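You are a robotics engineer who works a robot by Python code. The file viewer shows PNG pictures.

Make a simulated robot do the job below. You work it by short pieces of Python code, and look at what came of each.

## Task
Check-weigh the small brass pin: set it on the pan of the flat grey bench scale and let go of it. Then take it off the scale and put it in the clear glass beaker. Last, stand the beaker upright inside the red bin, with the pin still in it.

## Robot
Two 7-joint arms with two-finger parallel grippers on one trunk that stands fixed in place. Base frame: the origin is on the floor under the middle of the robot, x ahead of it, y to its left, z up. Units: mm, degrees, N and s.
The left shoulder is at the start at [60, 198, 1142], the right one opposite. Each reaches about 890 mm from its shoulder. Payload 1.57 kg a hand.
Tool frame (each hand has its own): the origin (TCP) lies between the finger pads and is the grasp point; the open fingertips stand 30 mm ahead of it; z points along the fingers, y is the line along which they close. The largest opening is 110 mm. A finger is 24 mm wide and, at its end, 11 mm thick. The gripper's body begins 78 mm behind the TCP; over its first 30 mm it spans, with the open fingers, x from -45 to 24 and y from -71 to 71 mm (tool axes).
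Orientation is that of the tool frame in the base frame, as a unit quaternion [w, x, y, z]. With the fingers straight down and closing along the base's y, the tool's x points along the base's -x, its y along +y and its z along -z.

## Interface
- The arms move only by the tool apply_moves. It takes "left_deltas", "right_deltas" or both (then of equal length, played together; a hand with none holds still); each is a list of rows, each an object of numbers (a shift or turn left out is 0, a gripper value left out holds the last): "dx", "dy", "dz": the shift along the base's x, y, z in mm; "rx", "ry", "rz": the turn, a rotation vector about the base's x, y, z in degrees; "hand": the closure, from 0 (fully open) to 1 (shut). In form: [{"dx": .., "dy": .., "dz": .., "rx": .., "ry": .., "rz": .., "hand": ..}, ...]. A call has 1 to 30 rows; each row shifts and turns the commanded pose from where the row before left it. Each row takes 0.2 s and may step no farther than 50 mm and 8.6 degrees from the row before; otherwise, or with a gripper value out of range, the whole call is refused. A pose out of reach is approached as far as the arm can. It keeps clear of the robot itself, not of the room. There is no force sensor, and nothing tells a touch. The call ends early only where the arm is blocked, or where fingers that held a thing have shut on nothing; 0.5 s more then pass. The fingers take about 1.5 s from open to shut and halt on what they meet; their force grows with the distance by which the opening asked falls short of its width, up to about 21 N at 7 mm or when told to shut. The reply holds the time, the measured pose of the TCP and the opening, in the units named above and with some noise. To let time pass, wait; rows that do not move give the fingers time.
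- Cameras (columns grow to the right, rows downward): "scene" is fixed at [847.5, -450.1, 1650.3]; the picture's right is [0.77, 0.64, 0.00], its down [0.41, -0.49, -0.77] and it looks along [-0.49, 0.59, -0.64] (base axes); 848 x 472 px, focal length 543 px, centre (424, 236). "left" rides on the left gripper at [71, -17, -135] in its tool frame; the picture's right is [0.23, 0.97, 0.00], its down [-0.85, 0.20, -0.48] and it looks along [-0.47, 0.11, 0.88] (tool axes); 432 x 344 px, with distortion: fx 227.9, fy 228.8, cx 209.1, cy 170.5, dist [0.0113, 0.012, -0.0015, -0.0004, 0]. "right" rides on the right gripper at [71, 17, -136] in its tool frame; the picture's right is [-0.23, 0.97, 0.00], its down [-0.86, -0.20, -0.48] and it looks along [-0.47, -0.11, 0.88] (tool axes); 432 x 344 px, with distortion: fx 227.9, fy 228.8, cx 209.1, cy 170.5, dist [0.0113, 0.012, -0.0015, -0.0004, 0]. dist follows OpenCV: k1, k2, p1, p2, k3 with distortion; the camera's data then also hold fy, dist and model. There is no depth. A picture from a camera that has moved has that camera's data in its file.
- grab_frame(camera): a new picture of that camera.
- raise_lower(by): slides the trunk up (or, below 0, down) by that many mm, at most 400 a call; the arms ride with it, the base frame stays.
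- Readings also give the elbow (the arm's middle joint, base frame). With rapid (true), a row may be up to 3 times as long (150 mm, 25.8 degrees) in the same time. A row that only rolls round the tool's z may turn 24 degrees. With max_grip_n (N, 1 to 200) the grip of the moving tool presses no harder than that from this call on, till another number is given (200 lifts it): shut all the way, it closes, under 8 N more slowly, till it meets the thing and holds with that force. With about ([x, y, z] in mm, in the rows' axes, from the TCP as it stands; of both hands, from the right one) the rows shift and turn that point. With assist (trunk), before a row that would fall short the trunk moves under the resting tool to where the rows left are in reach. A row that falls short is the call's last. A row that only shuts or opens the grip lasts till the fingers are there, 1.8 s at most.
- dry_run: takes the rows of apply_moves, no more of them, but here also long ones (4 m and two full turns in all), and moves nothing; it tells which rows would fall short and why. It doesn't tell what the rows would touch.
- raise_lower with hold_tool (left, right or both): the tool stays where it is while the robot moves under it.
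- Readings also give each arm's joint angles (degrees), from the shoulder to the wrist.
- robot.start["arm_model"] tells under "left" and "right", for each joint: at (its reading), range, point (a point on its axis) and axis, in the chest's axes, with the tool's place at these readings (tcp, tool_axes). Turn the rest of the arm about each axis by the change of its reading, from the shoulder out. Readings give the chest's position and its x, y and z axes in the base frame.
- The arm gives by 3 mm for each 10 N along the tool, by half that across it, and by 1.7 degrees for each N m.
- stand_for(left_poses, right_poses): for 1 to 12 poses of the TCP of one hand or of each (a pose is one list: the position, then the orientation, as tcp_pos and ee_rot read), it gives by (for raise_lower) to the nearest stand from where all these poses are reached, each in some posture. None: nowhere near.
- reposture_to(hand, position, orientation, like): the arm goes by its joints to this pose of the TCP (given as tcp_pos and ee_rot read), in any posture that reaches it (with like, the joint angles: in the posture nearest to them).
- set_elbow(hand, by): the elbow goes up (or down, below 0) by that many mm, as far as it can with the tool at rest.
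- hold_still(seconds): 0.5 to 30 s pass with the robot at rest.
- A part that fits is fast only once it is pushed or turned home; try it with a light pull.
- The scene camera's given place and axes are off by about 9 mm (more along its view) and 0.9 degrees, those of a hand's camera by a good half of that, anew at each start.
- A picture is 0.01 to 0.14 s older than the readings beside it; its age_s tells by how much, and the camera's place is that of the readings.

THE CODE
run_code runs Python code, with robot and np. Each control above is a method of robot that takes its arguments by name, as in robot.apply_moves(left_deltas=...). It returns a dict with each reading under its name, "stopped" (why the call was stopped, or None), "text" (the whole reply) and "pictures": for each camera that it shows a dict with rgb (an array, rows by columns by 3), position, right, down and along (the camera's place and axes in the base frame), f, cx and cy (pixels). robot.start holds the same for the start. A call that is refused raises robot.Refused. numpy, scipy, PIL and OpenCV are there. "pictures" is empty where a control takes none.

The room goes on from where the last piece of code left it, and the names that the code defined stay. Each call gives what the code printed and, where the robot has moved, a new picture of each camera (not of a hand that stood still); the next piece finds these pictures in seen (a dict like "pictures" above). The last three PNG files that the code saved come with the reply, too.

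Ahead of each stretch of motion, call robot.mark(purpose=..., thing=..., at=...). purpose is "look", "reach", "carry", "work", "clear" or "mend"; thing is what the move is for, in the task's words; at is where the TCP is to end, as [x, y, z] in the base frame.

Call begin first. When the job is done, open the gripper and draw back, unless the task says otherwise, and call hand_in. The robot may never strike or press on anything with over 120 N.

Request:
begin()

```text
The code runs in /workdir/runs/start0.
time_s: 0.0
left_tcp_pos: [367.9, 342.9, 1185.1]
left_ee_rot: [0.0, 0.001, 1.0, 0.001]
left_finger_gap: 110.0
left_joint angles: [50.5, -15.4, 35.5, 106.4, -10.7, 80.8, -14.4]
left_elbow: [41.0, 247.6, 1445.4]
right_tcp_pos: [390.6, -22.9, 1186.0]
right_ee_rot: [0.001, 0.0, 1.0, 0.001]
right_finger_gap: 110.1
right_joint angles: [-71.6, 13.7, -38.0, 99.6, -8.4, 80.8, 35.7]
right_elbow: [113.1, -214.4, 1445.5]
trunk travel left (down, up): [-590.0, 0.0]
chest position: [0.8, 0.3, 1142.1]
chest axes: [[1.0, 0.0, -0.0009], [0.0, 1.0, -0.0006], [0.0009, 0.0006, 1.0]]
at 0 s; pictures: scene, right, left
```

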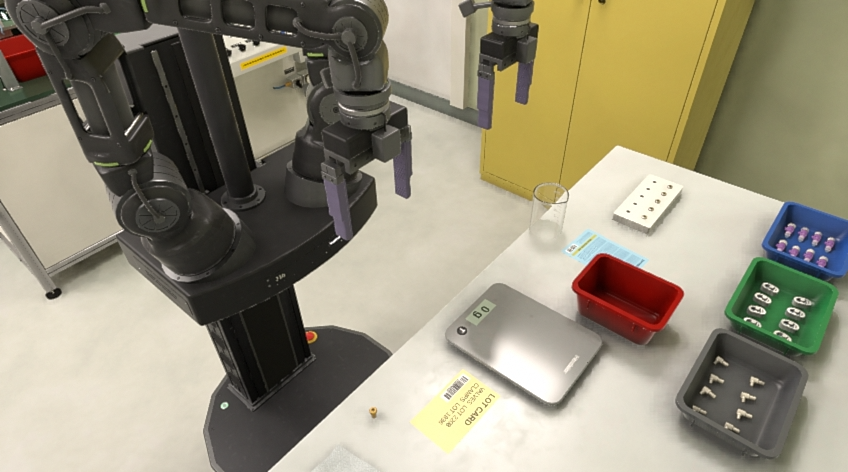

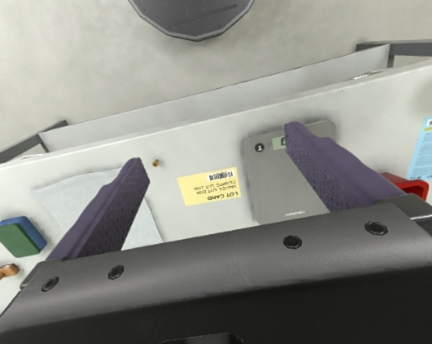

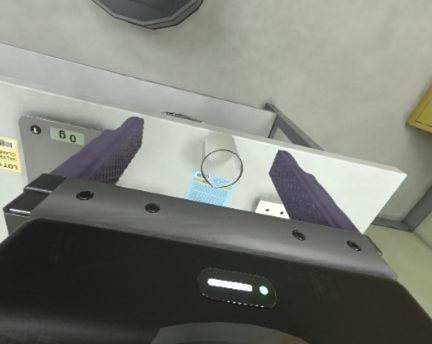

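```python
from PIL import Image
import cv2, os
S=robot.start
print(S.keys())
for k,v in S['pictures'].items():
    print(k,{a:(b if a!='rgb' else b.shape) for a,b in v.items()})
print(S['arm_model'])
def save(p,name,box=None,s=3):
    im=Image.fromarray(np.asarray(p['rgb']).astype(np.uint8))
    if box: im=im.crop(box)
    im=im.resize((int(im.width*s),int(im.height*s)),Image.LANCZOS)
    im.save(name)
P0=S['pictures']
save(P0['scene'],'a.png',(300,130,848,472),3)
save(P0['right'],'b.png',None,3)
save(P0['left'],'c.png',None,3)
```

```text
dict_keys(['stopped', 'text', 'time_s', 'left_tcp_pos', 'left_ee_rot', 'left_finger_gap', 'left_joint angles', 'left_elbow', 'right_tcp_pos', 'right_ee_rot', 'right_finger_gap', 'right_joint angles', 'right_elbow', 'trunk travel left (down, up)', 'chest position', 'chest axes', 'pictures', 'arm_model'])
scene {'position': array([ 847.5, -450.1, 1650.3]), 'right': array([0.7675, 0.6411, 0.    ]), 'down': array([ 0.4077, -0.4881, -0.7717]), 'along': array([-0.4948,  0.5923, -0.6359]), 'f': 543.0, 'cx': 424.0, 'cy': 236.0, 'age_s': 0.112, 'rgb': (472, 848, 3)}
right {'position': array([ 318.3,   -7.6, 1320.3]), 'right': array([2.280e-01, 9.736e-01, 9.000e-04]), 'down': array([ 0.8542, -0.2005,  0.4798]), 'along': array([ 0.4672, -0.1087, -0.8774]), 'f': 227.9, 'cx': 209.1, 'cy': 170.5, 'fy': 228.8, 'dist': array([ 0.0113,  0.012 , -0.0015, -0.0004,  0.    ]), 'model': 'radial', 'age_s': 0.101, 'rgb': (344, 432, 3)}
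left {'position': array([ 297. ,  324.8, 1321.4]), 'right': array([-0.2261,  0.9741,  0.0011]), 'down': array([0.8549, 0.1979, 0.4796]), 'along': array([ 0.4669,  0.1094, -0.8775]), 'f': 227.9, 'cx': 209.1, 'cy': 170.5, 'fy': 228.8, 'dist': array([ 0.0113,  0.012 , -0.0015, -0.0004,  0.    ]), 'model': 'radial', 'age_s': 0.116, 'rgb': (344, 432, 3)}
{'left': {'at': [50.55, -15.38, 35.51, 106.38, -10.65, 80.78, -14.44], 'range': [[-129.0, 129.0], [-84.0, 118.0], [-147.0, 147.0], [2.0, 147.0], [-164.0, 164.0], [-81.0, 81.0], [-172.0, 172.0]], 'point': [[59.1, 142.9, -150.2], [59.0, 197.7, 0.4], [43.3, 210.5, 90.6], [41.0, 250.8, 305.4], [147.3, 285.0, 323.5], [365.2, 341.0, 287.6], [365.3, 341.1, 217.6]], 'axis': [[-0.0008, 0.3423, 0.9396], [-0.772, 0.597, -0.2182], [0.1694, -0.1376, -0.9759], [-0.2726, 0.945, -0.1806], [-0.9564, -0.2458, 0.1576], [-0.2486, 0.9686, 0.002], [-0.002, -0.0025, 1.0]], 'slides': [False, False, False, False, False, False, False], 'tcp': [365.6, 341.6, 44.6], 'tool_axes': [[-1.0, 0.0009, -0.002], [0.0009, 1.0, 0.0026], [0.002, 0.0025, -1.0]]}, 'right': {'at': [-71.6, 13.69, -38.01, 99.61, -8.38, 80.78, 35.73], 'range': [[-129.0, 129.0], [-84.0, 118.0], [-147.0, 147.0], [2.0, 147.0], [-164.0, 164.0], [-81.0, 81.0], [-172.0, 172.0]], 'point': [[59.1, -144.0, -150.4], [59.0, -199.1, 0.2], [65.8, -210.4, 91.6], [111.5, -216.6, 305.3], [205.1, -155.8, 323.7], [387.8, -24.5, 288.0], [388.0, -24.4, 218.0]], 'axis': [[0.0008, 0.3435, -0.9392], [-0.949, 0.2964, 0.1076], [0.0738, -0.1227, 0.9897], [-0.5589, 0.8168, 0.143], [0.8021, 0.5762, -0.157], [-0.5836, 0.812, -0.0009], [0.0031, 0.0012, -1.0]], 'slides': [False, False, False, False, False, False, False], 'tcp': [388.6, -24.2, 45.0], 'tool_axes': [[-1.0, 0.0005, -0.0031], [0.0005, 1.0, 0.0012], [0.0031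, 0.0012, -1.0]]}}
at 0 s; pictures: a.png, b.png, c.png
```

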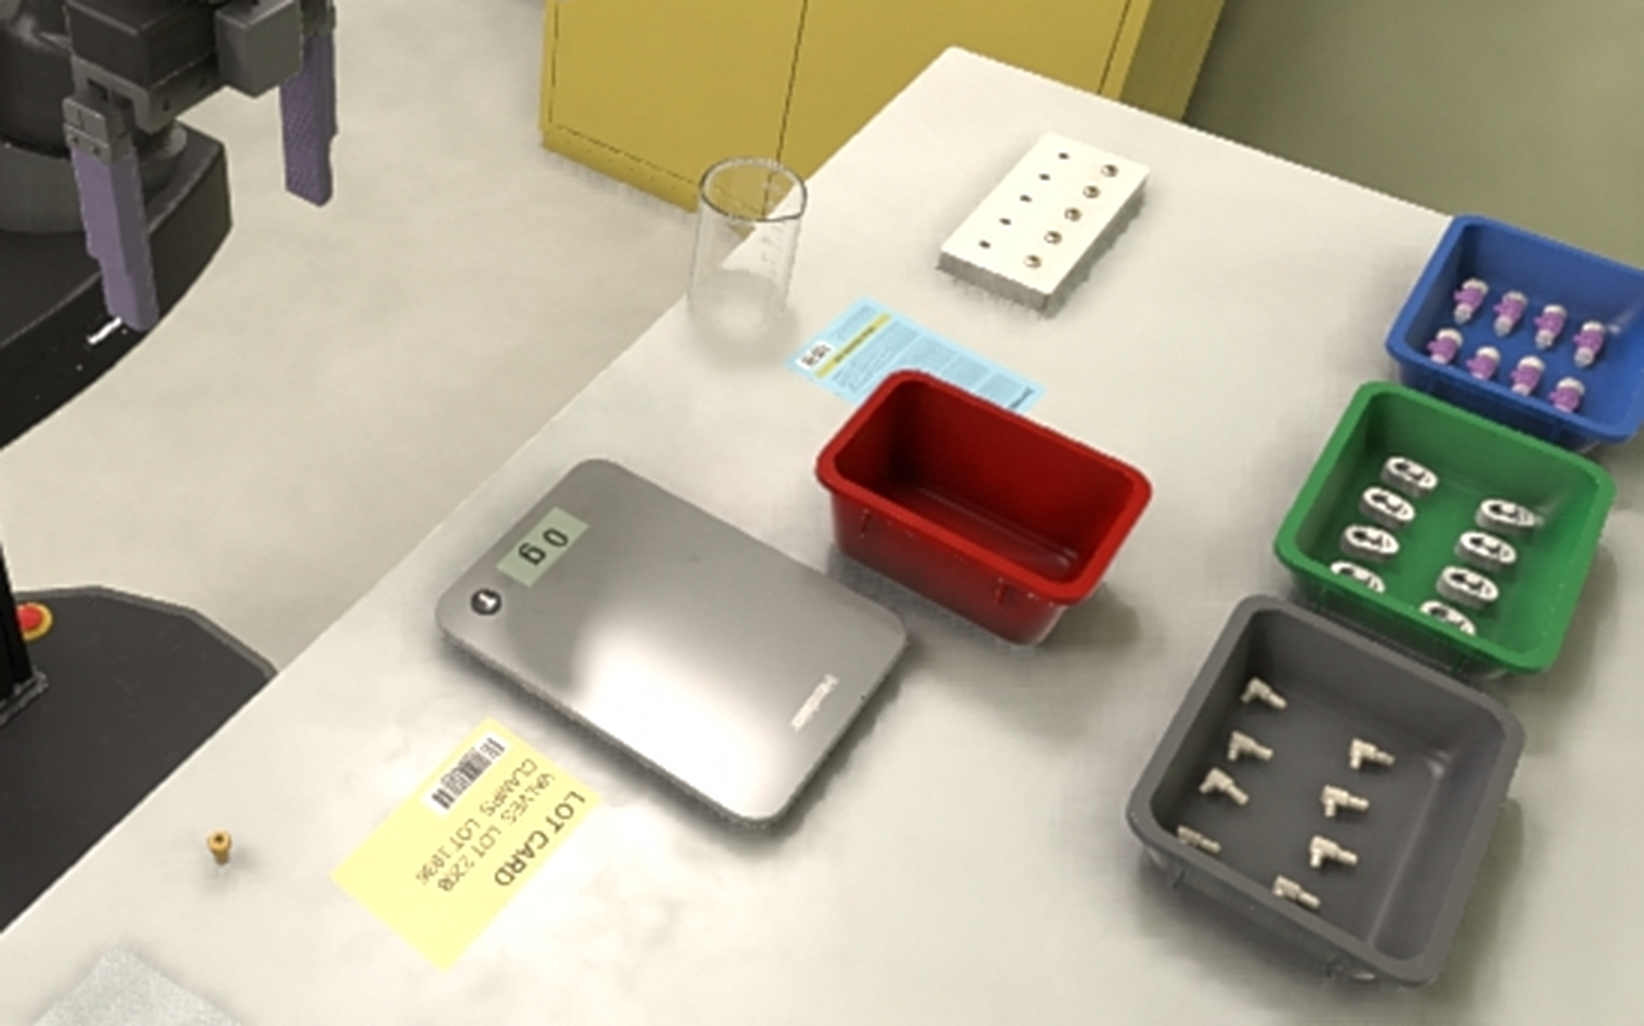

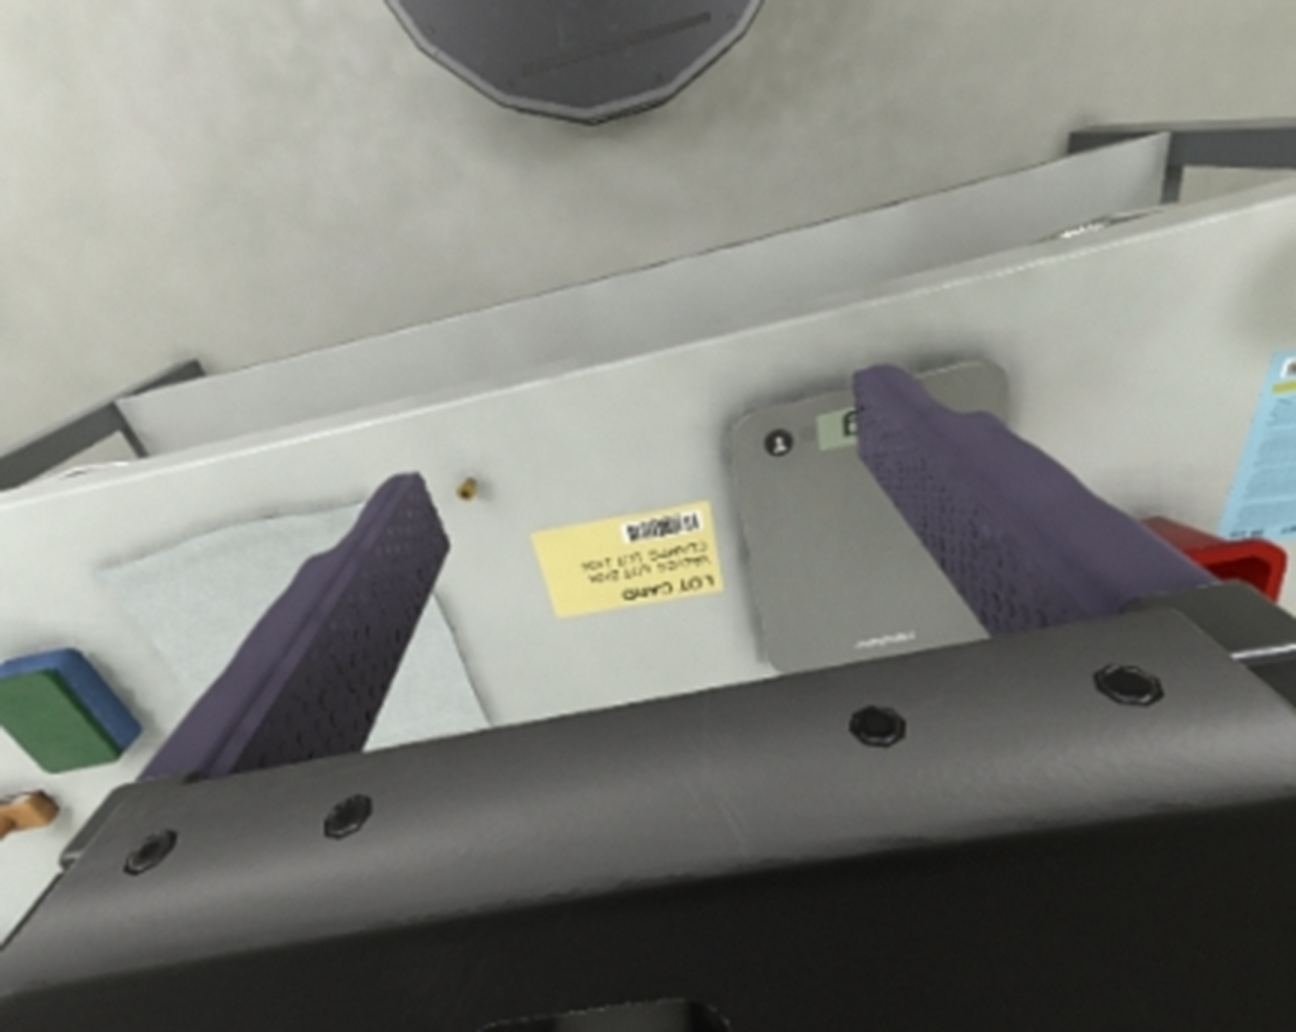

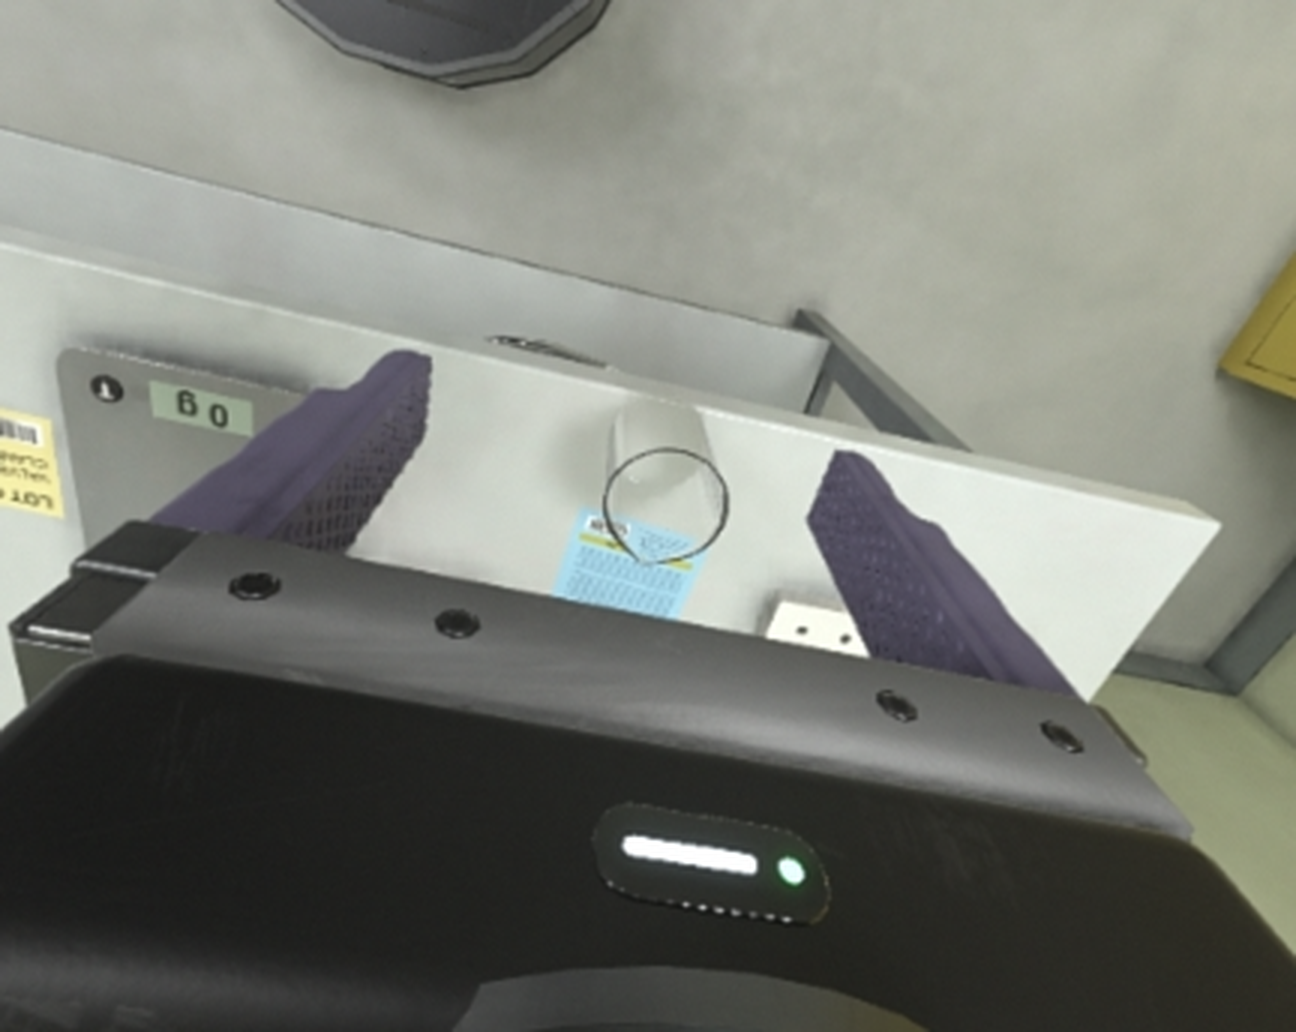

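```python
def avg(cam,n=8):
    acc=None
    pos=[];R=[]
    for i in range(n):
        p=robot.grab_frame(camera=cam)['pictures'][cam]
        a=np.asarray(p['rgb']).astype(float)
        acc=a if acc is None else acc+a
        pos.append(p['position']);R.append([p['right'],p['down'],p['along']])
    p=dict(p);p['rgb']=acc/n
    p['position']=np.mean(pos,0);R=np.mean(R,0);p['right'],p['down'],p['along']=R
    return p
def Kmat(p): return np.array([[p['f'],0,p['cx']],[0,p.get('fy',p['f']),p['cy']],[0,0,1.]])
def Rm(p): return np.array([p['right'],p['down'],p['along']],float)
def ray(p,u,v):
    d=p.get('dist')
    n=cv2.undistortPoints(np.array([[[u,v]]],float),Kmat(p),None if d is None else np.array(d,float))[0,0]
    r=Rm(p).T@np.array([n[0],n[1],1]);return np.array(p['position'],float),r/np.linalg.norm(r)
def onz(p,u,v,z):
    o,r=ray(p,u,v);return o+r*(z-o[2])/r[2]
def proj(p,X):
    X=np.atleast_2d(np.array(X,float));c=(X-p['position'])@Rm(p).T
    d=p.get('dist')
    uv,_=cv2.projectPoints(c,np.zeros(3),np.zeros(3),Kmat(p),np.zeros(5) if d is None else np.array(d,float))
    return uv[:,0]
def tri(obs):
    A=np.zeros((3,3));b=np.zeros(3);rs=[]
    for p,u,v in obs:
        o,r=ray(p,u,v);M=np.eye(3)-np.outer(r,r);A+=M;b+=M@o;rs.append((o,M))
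    X=np.linalg.solve(A,b);return X.round(1),[round(float(np.linalg.norm(M@(X-o))),1) for o,M in rs]
A0={c:avg(c) for c in ['scene','right','left']}
def zoom(p,name,box,s=8,grid=10):
    from PIL import ImageDraw
    im=Image.fromarray(np.clip(np.asarray(p['rgb']),0,255).astype(np.uint8)).crop(box)
    im=im.resize((im.width*s,im.height*s),Image.BICUBIC)
    d=ImageDraw.Draw(im)
    for u in range((box[0]//grid+1)*grid,box[2],grid):
        x=(u-box[0]+.5)*s;d.line([(x,0),(x,8)],fill=(255,0,0));d.text((x-8,10),str(u),fill=(255,0,0))
    for v in range((box[1]//grid+1)*grid,box[3],grid):
        y=(v-box[1]+.5)*s;d.line([(0,y),(8,y)],fill=(255,0,0));d.text((10,y-5),str(v),fill=(255,0,0))
    im.save(name);return im
zoom(A0['scene'],'a.png',(350,270,530,460),6)
zoom(A0['right'],'b.png',(140,110,345,235),6)
zoom(A0['left'],'c.png',(0,100,300,230),5)
print(robot.grab_frame(camera='scene')['text'])
```

```text
taken
at 0 s; pictures: a.png, b.png, c.png
```

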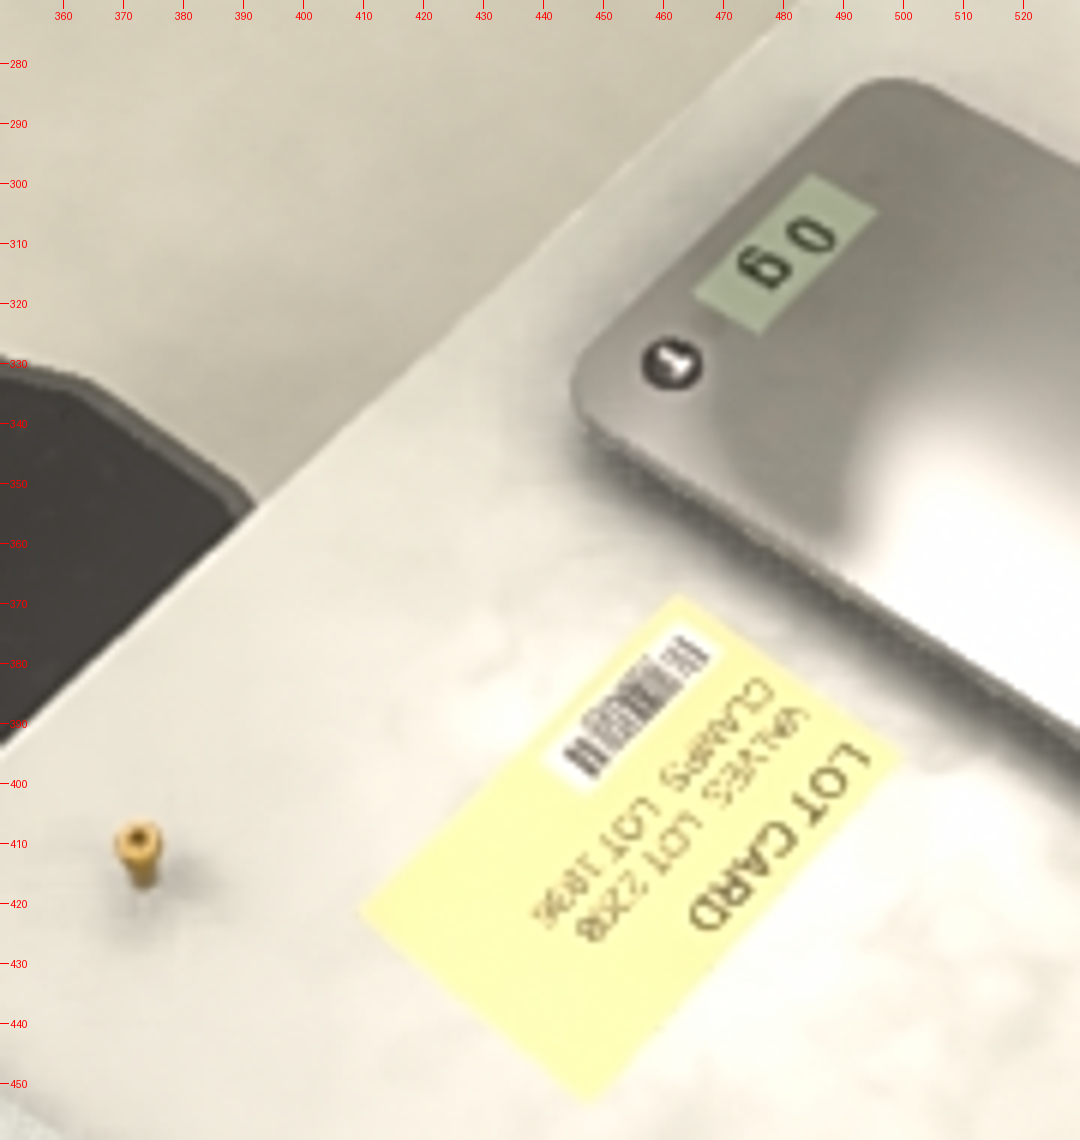

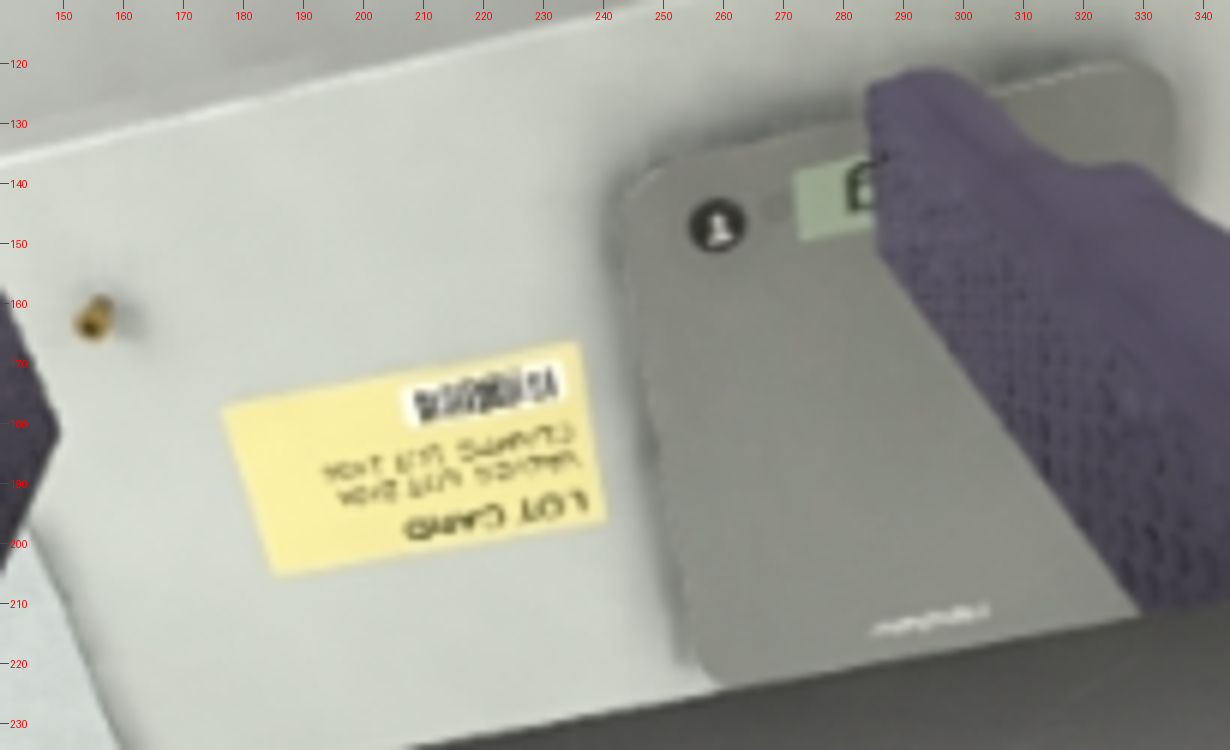

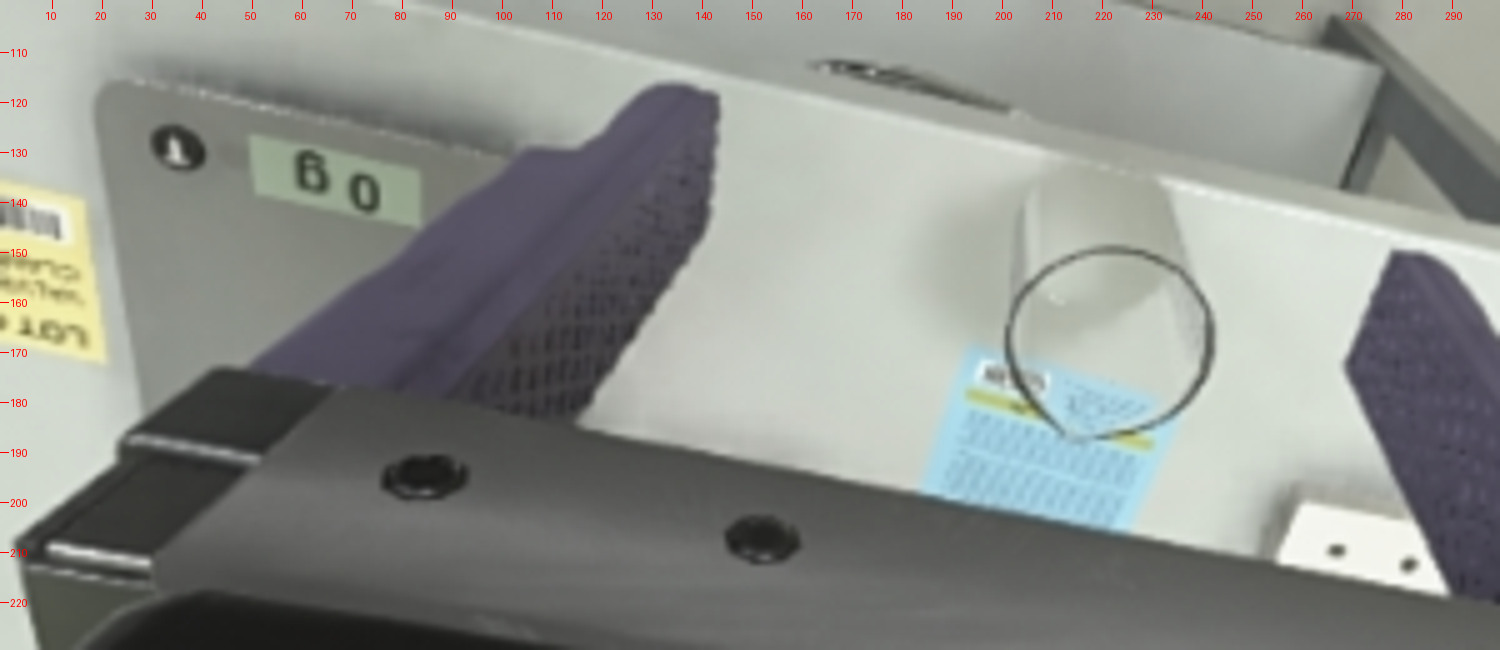

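```python
s,r,l=A0['scene'],A0['right'],A0['left']
def Z(p,box,sc): return lambda x,y:(p,box[0]+x/sc-.5,box[1]+y/sc-.5)
zs=Z(s,(350,270),6);zr=Z(r,(140,110),6);zl=Z(l,(0,100),5)
F={'c1':[zs(678,591),zr(579,341),zl(85,198)],'c2':[zs(906,755),zr(608,521),zl(106,364)],'c3':[zs(590,1107),zr(274,578)],'c4':[zs(357,910),zr(219,408)],
'btn':[zs(672,363),zr(717,225),zl(178,148)],'d1':[zs(692,294),zr(792,171),zl(249,134)],'d2':[zs(759,335),zr(799,242),zl(254,194)],'d3':[zs(813,172),zl(421,170)],'d4':[zs(880,211),zl(421,230)],'pintop':[zs(138,837),zr(90,328)]}
for k,o in F.items(): print(k,tri(o), tri(o[1:]) if len(o)==3 else '')
zoom(s,'a.png',(510,135,700,280),6)
zoom(s,'b.png',(520,240,700,420),6)
zoom(s,'c.png',(360,398,388,428),30,5)
```

```text
c1 (array([538.4,   5.5, 911.9]), [9.6, 8.6, 5.9]) (array([543.1,  -3. , 898. ]), [2.9, 2.9])
c2 (array([614.3,   2. , 911. ]), [10.4, 7.5, 6.5]) (array([618.2,  -5.5, 900.4]), [3.2, 3.2])
c3 (array([ 613. , -125.2,  914.7]), [6.1, 6.1]) 
c4 (array([ 537. , -122.6,  917.9]), [6.0, 6.0]) 
btn (array([498.9,  54.4, 931.5]), [10.0, 9.5, 5.1]) (array([503.4,  46.7, 916.2]), [2.1, 2.1])
d1 (array([487.5,  78.9, 931.1]), [10.3, 9.8, 4.6]) (array([491.5,  71.8, 915.9]), [1.5, 1.5])
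d2 (array([511.2,  78.5, 930.9]), [10.7, 9.5, 5.1]) (array([515.3,  71.4, 916.5]), [1.9, 1.9])
d3 (array([485.6, 145.1, 936.4]), [6.8, 6.8]) 
d4 (array([509.8, 144.3, 936. ]), [7.4, 7.4]) 
pintop (array([ 489.5, -149.1,  935.6]), [4.9, 4.9])
at 0 s; pictures: a.png, b.png, c.png
```

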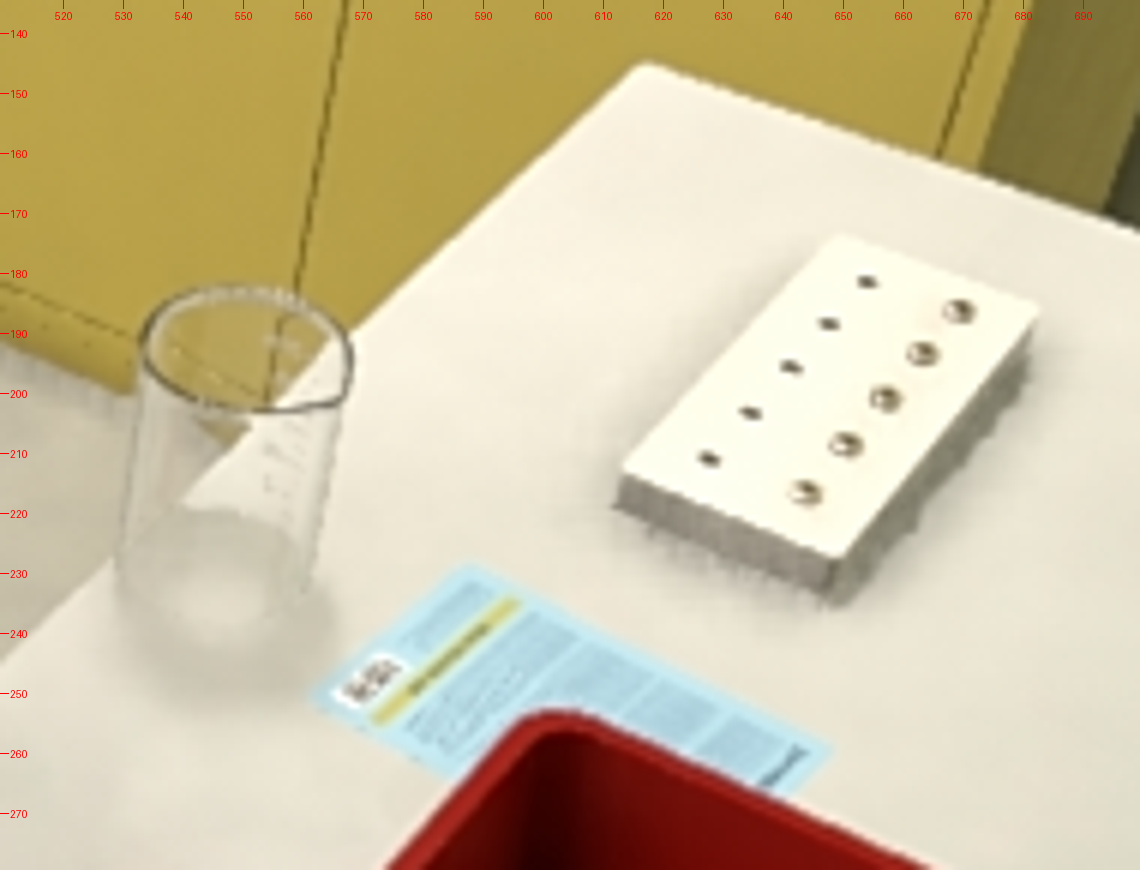

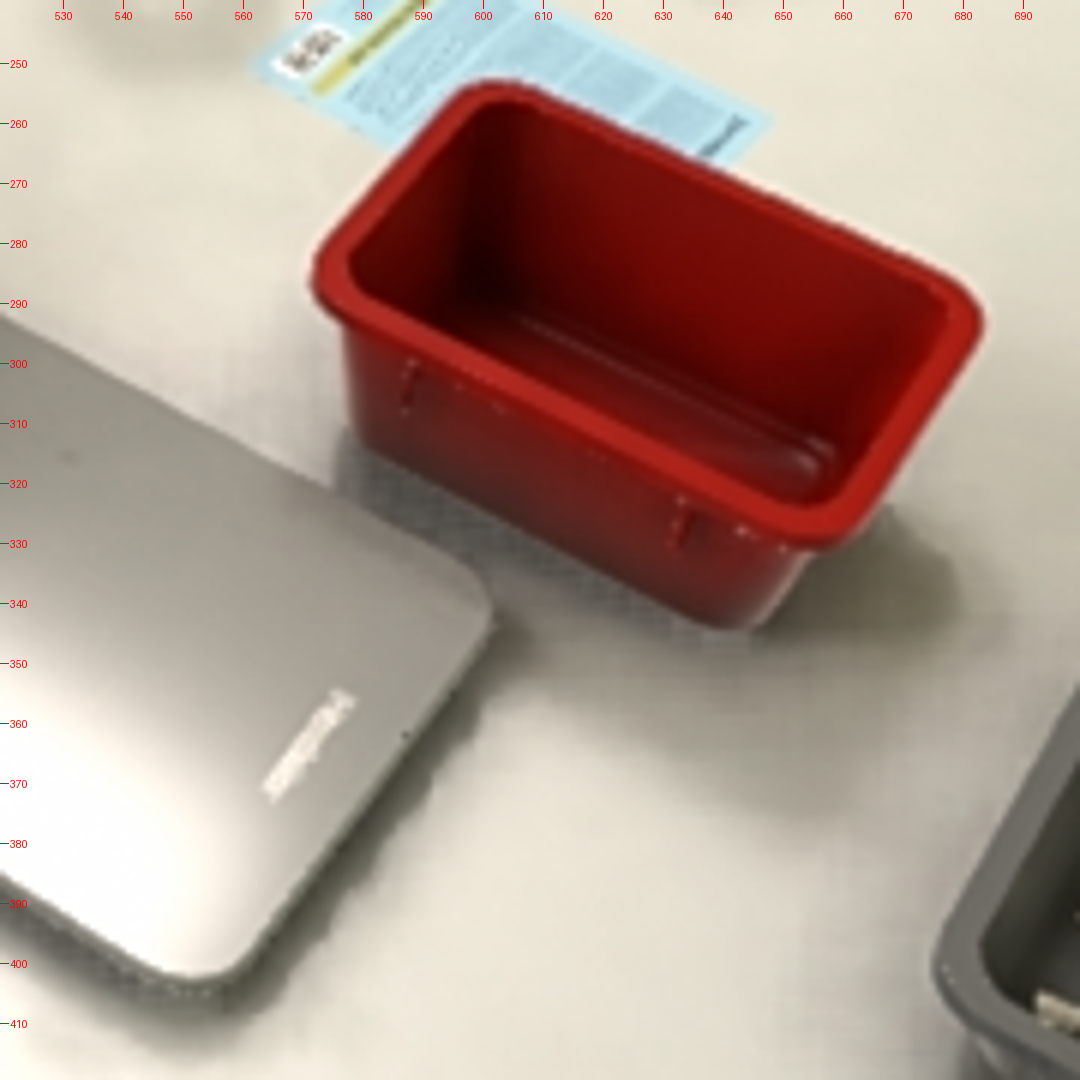

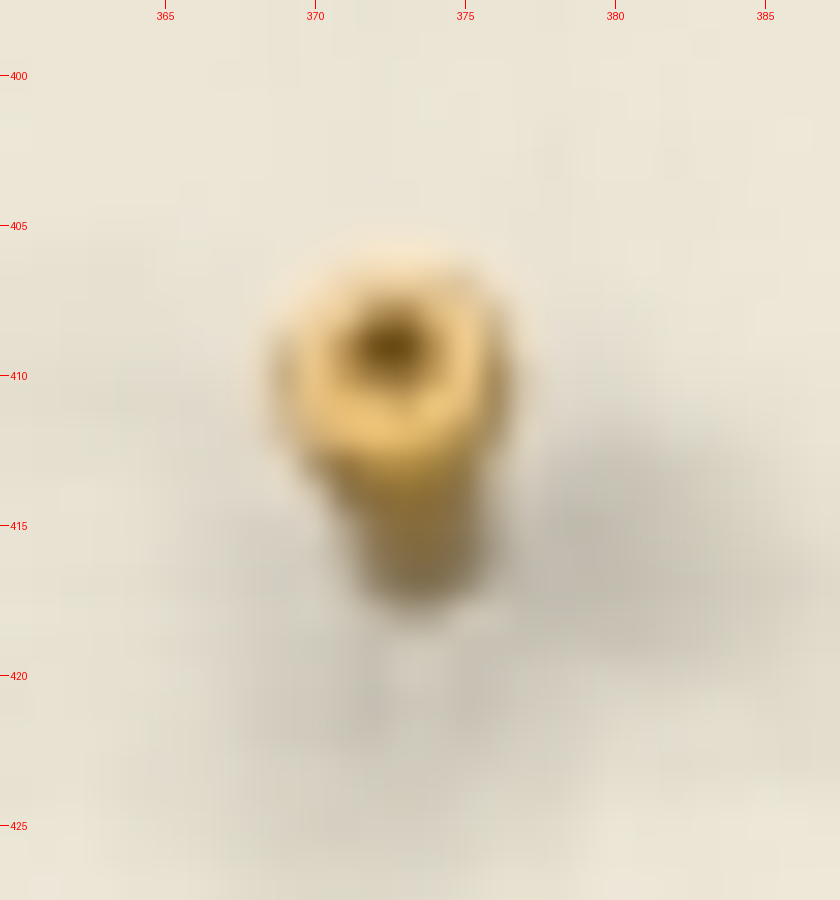

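```python
from scipy.spatial.transform import Rotation as Rot
from PIL import ImageDraw
def qR(q): return Rot.from_quat([q[1],q[2],q[3],q[0]]).as_matrix()
def tips(pos,q,gap):
    R=qR(q);out=[]
    for sy in(-1,1):
        for x,y in((-12,0),(12,0),(12,11),(-12,11)):
            out.append(np.array(pos)+R@np.array([x,sy*(gap/2+y),30]))
    return np.array(out)
def zoomm(p,name,box,s,pts,grid=10):
    im=zoom(p,name,box,s,grid);d=ImageDraw.Draw(im)
    for u,v in proj(p,pts):
        x=(u-box[0]+.5)*s;y=(v-box[1]+.5)*s;d.ellipse([x-2,y-2,x+2,y+2],fill=(0,255,0))
    im.save(name);return im
TR=tips(S['right_tcp_pos'],S['right_ee_rot'],110);TL=tips(S['left_tcp_pos'],S['left_ee_rot'],110)
i1=zoomm(s,'t.png',(315,150,425,250),8,TR);i2=zoomm(s,'t.png',(455,50,545,150),8,TL)
def hcat(ims,name):
    W=sum(i.width for i in ims);H=max(i.height for i in ims);o=Image.new('RGB',(W,H));x=0
    for i in ims:o.paste(i,(x,0));x+=i.width
    o.save(name)
hcat([i1,i2],'a.png')
zoomm(r,'b.png',(100,105,330,215),7,TR)
zoomm(l,'c.png',(90,100,320,210),7,TL)
```

```text
at 0 s; pictures: a.png, b.png, c.png
```

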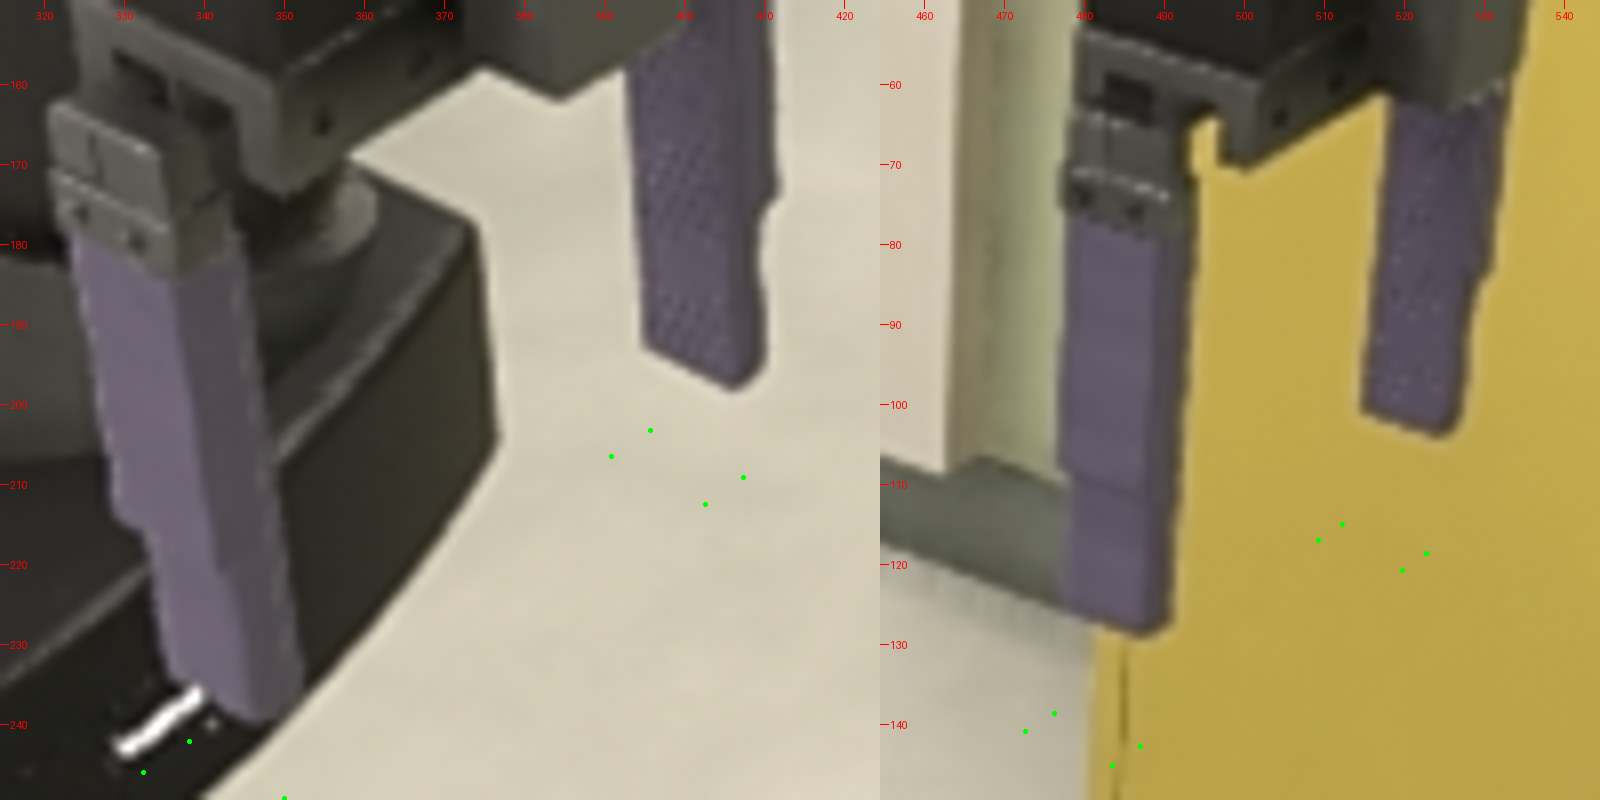

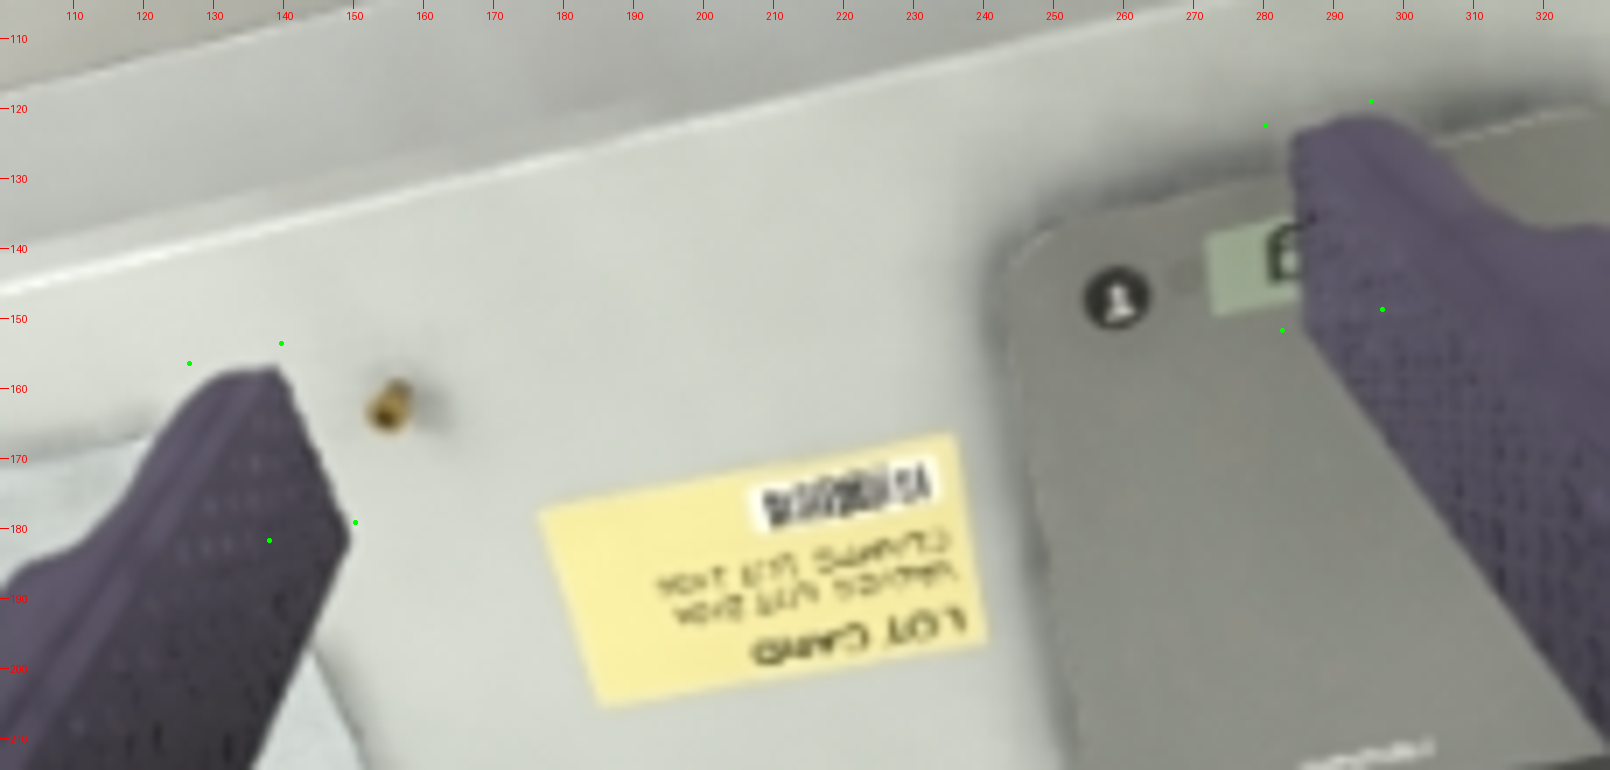

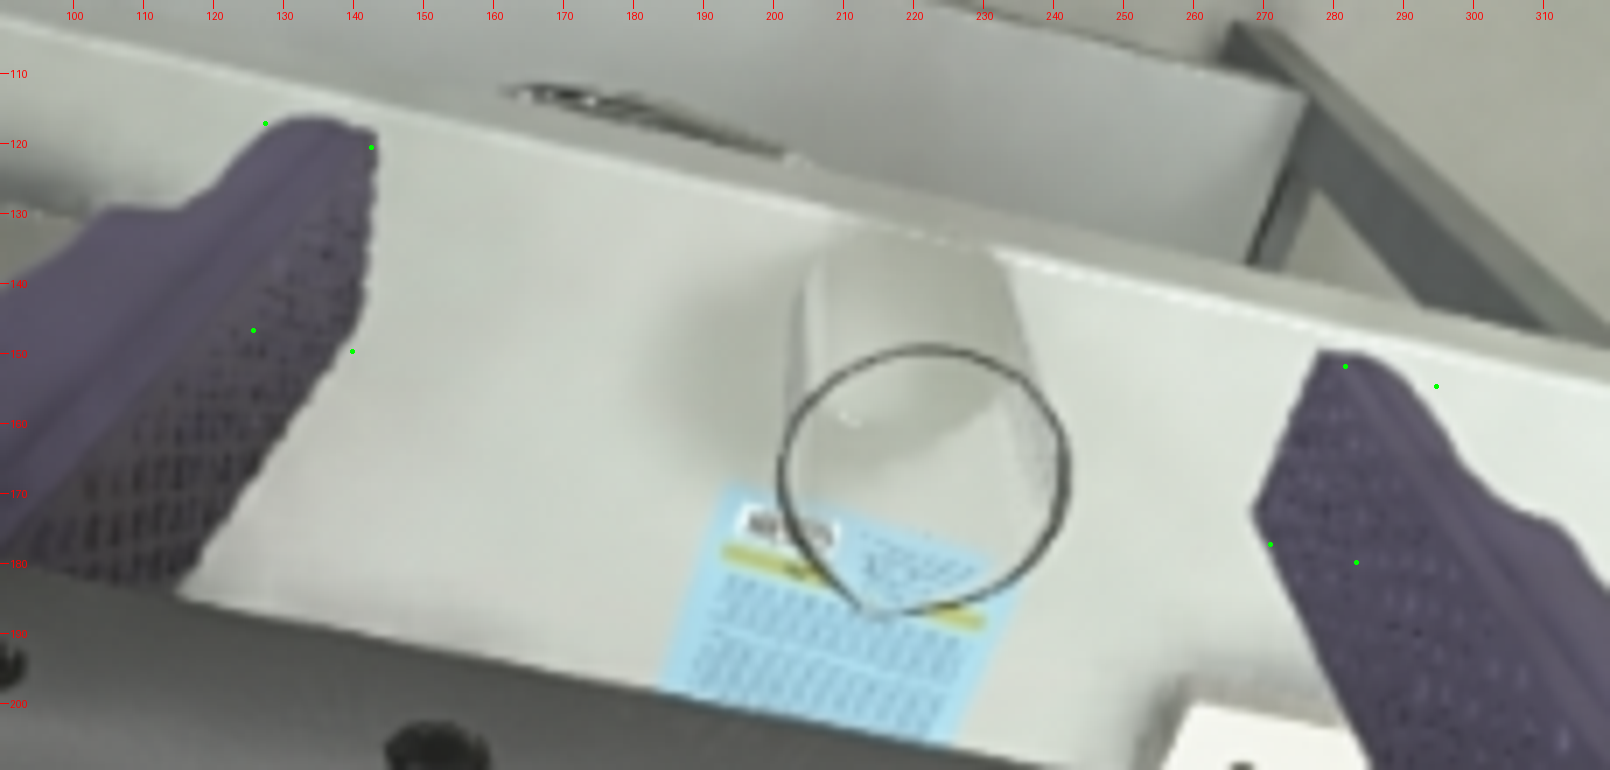

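```python
from scipy.optimize import least_squares
for c in A0: A0[c]['cam']=c
z1=Z(s,(315,150),8);z2=Z(s,(455,50),8);z3=Z(r,(100,105),7);z4=Z(l,(90,100),7);z5=Z(s,(510,135),6);z6=Z(l,(0,0),3);z7=Z(s,(520,240),6)
def tp(st,h,x,y,z=30): return np.array(st[h+'_tcp_pos'])+qR(st[h+'_ee_rot'])@np.array([x,y,z])
KN=[(z1(642,348),tp(S,'right',12,55),1),(z1(735,392),tp(S,'right',-12,55),1),(z1(303,690),tp(S,'right',-12,-55),1.5),
(z2(481,412),tp(S,'left',12,55),1),(z2(564,440),tp(S,'left',-12,55),1),(z2(292,625),tp(S,'left',-12,-55),1.5),
(z3(277,366),tp(S,'right',12,-55),1),(z3(351,541),tp(S,'right',-12,-55),1),(z3(1290,134),tp(S,'right',12,55),1),(z3(1303,330),tp(S,'right',-12,55),1),
(z4(377,131),tp(S,'left',12,-55),1),(z4(360,326),tp(S,'left',-12,-55),1),(z4(1318,350),tp(S,'left',12,55),1),(z4(1251,513),tp(S,'left',-12,55),1)]
F.update({'tc':[z5(643,57),z6(1221,524)],'b1':[z5(308,697),z4(725,481)],'b2':[z5(468,560),z4(1028,570)],'h1':[z5(709,458),zl(1337,551)],'h2':[z5(750,413),zl(1409,565)],'h0':[z5(620,470),zl(1303,500)],'logo':[z7(307,745),zr(932,620)]})
PL={'c1':'t','c2':'t','c3':'t','c4':'t','tc':'t','b1':'t','b2':'t','btn':'s','d1':'s','d2':'s','d3':'s','d4':'s','logo':'s','h0':'h','h1':'h','h2':'h'}
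COR={c:np.zeros(6) for c in A0}
def fix(p,cor=None):
    c=(COR if cor is None else cor)[p['cam']];q=dict(p);R=Rm(p)
    q['position']=np.array(p['position'])+R.T@c[:3]
    R2=Rot.from_rotvec(np.radians(c[3:])).as_matrix()@R
    q['right'],q['down'],q['along']=R2;return q
def BA(verbose=True):
    global COR,PT,ZP
    ks=list(F);pls=sorted(set(PL.values()));cams=['scene','right','left']
    x0=np.concatenate([np.zeros(18)]+[tri(F[k])[0] for k in ks]+[[910]*len(pls)])
    def un(x): return {c:x[6*i:6*i+6] for i,c in enumerate(cams)},{k:x[18+3*i:21+3*i] for i,k in enumerate(ks)},dict(zip(pls,x[-len(pls):]))
    def res(x):
        cor,pt,zp=un(x);o=[]
        o+=list(cor['scene']/[6,6,9,.7,.7,.7]);o+=list(cor['right']/[3,3,5,.4,.4,.4]);o+=list(cor['left']/[3,3,5,.4,.4,.4])
        ch={}
        def fx(p):
            if id(p) not in ch: ch[id(p)]=fix(p,cor)
            return ch[id(p)]
        for (p,u,v),X,sg in KN:o+=list((proj(fx(p),X)[0]-[u,v])/sg)
        for k in ks:
            for p,u,v in F[k]:o+=list((proj(fx(p),pt[k])[0]-[u,v])/.5)
            if k in PL:o.append((pt[k][2]-zp[PL[k]])/.4)
        return np.array(o)
    sol=least_squares(res,x0,loss='soft_l1');COR,PT,ZP=un(sol.x)
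    sd=np.sqrt(np.diag(np.linalg.inv(sol.jac.T@sol.jac)));sc,sp,sz=un(sd)
    if verbose:
        print('cost',sol.cost,len(sol.fun)-len(x0))
        for c in cams:print(c,COR[c].round(2),sc[c].round(2))
        for k in ks:print(k,PT[k].round(1),sp[k].round(1),[(proj(fix(p),PT[k])[0]-[u,v]).round(1).tolist() for p,u,v in F[k]])
        print(ZP,sz)
        print([(proj(fix(p),X)[0]-[u,v]).round(1).tolist() for (p,u,v),X,sg in KN])
BA()
```

```text
cost 10.695659486746042 68
scene [ 3.64 -0.69  8.4   1.5   0.71 -0.56] [4.33 3.42 5.41 0.23 0.27 0.21]
right [-0.81 -2.03  4.42  0.1   0.04 -0.48] [0.97 1.06 1.13 0.28 0.25 0.26]
left [ 0.43  2.93 -6.52  0.07 -0.21  0.15] [0.88 1.03 1.26 0.26 0.22 0.17]
c1 [544.6  -4.4 899.1] [1.7 1.5 2.2] [[-0.1, -0.2], [-0.0, -0.0], [-0.1, 0.3]]
c2 [621.3  -7.7 899.2] [2.  1.6 2.2] [[-0.1, -0.0], [-0.1, 0.1], [0.1, 0.1]]
c3 [ 617.1 -135.2  899.2] [2.3 1.9 2.2] [[0.0, -0.1], [-0.1, 0.1]]
c4 [ 540.4 -132.2  899.3] [2.  1.8 2.2] [[-0.0, 0.1], [0.1, -0.1]]
btn [504.7  45.2 916.9] [1.5 1.3 1.9] [[0.1, 0.2], [0.0, -0.1], [0.1, -0.1]]
d1 [493.2  70.1 916.7] [1.4 1.3 1.9] [[0.1, -0.2], [0.1, 0.2], [-0.2, -0.1]]
d2 [517.3  69.7 916.7] [1.5 1.3 1.9] [[0.0, -0.1], [0.1, 0.1], [-0.1, -0.1]]
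d3 [493.  130.7 916.8] [1.5 1.2 1.9] [[-0.0, -0.0], [0.0, 0.0]]
d4 [517.6 130.2 916.8] [1.5 1.3 1.9] [[0.0, 0.1], [0.1, -0.1]]
pintop [ 492.2 -159.2  917. ] [1.8 1.9 2.4] [[0.1, -0.0], [-0.1, -0.0]]
tc [437.8 795.4 899.2] [2.3 4.3 2.2] [[-0.1, 0.3], [0.1, 0.1]]
b1 [528.  346.4 899.2] [1.7 1.7 2.2] [[-0.3, 0.2], [0.2, 0.2]]
b2 [536.6 445.2 899.3] [1.8 2.  2.2] [[-0.0, 0.2], [0.1, -0.1]]
h1 [583.9 529.6 916.7] [2.  2.4 2.3] [[0.1, 0.1], [0.1, -0.2]]
h2 [584.  564.2 916.7] [2.  2.6 2.3] [[0.1, -0.0], [-0.0, -0.2]]
h0 [561.5 504.9 916.6] [1.9 2.3 2.3] [[-0.0, -0.3], [-0.2, 0.1]]
logo [680.8 101.5 916.8] [2.2 1.7 1.9] [[0.0, 0.0], [0.0, -0.0]]
{'h': np.float64(916.69338888459), 's': np.float64(916.7822897481719), 't': np.float64(899.2084861940122)} {'h': np.float64(2.3348837887923173), 's': np.float64(1.8669215028696124), 't': np.float64(2.150362526459442)}
[[-0.2, -0.2], [0.1, 0.2], [1.2, 0.7], [-0.4, -0.6], [-0.0, -0.5], [0.7, -0.7], [-0.0, -0.8], [0.6, 0.2], [-0.7, -0.8], [0.1, 1.2], [0.3, -0.1], [-0.1, 0.3], [0.1, -0.7], [-0.6, 0.8]]
at 0 s; pictures: none, as the robot has not moved
```

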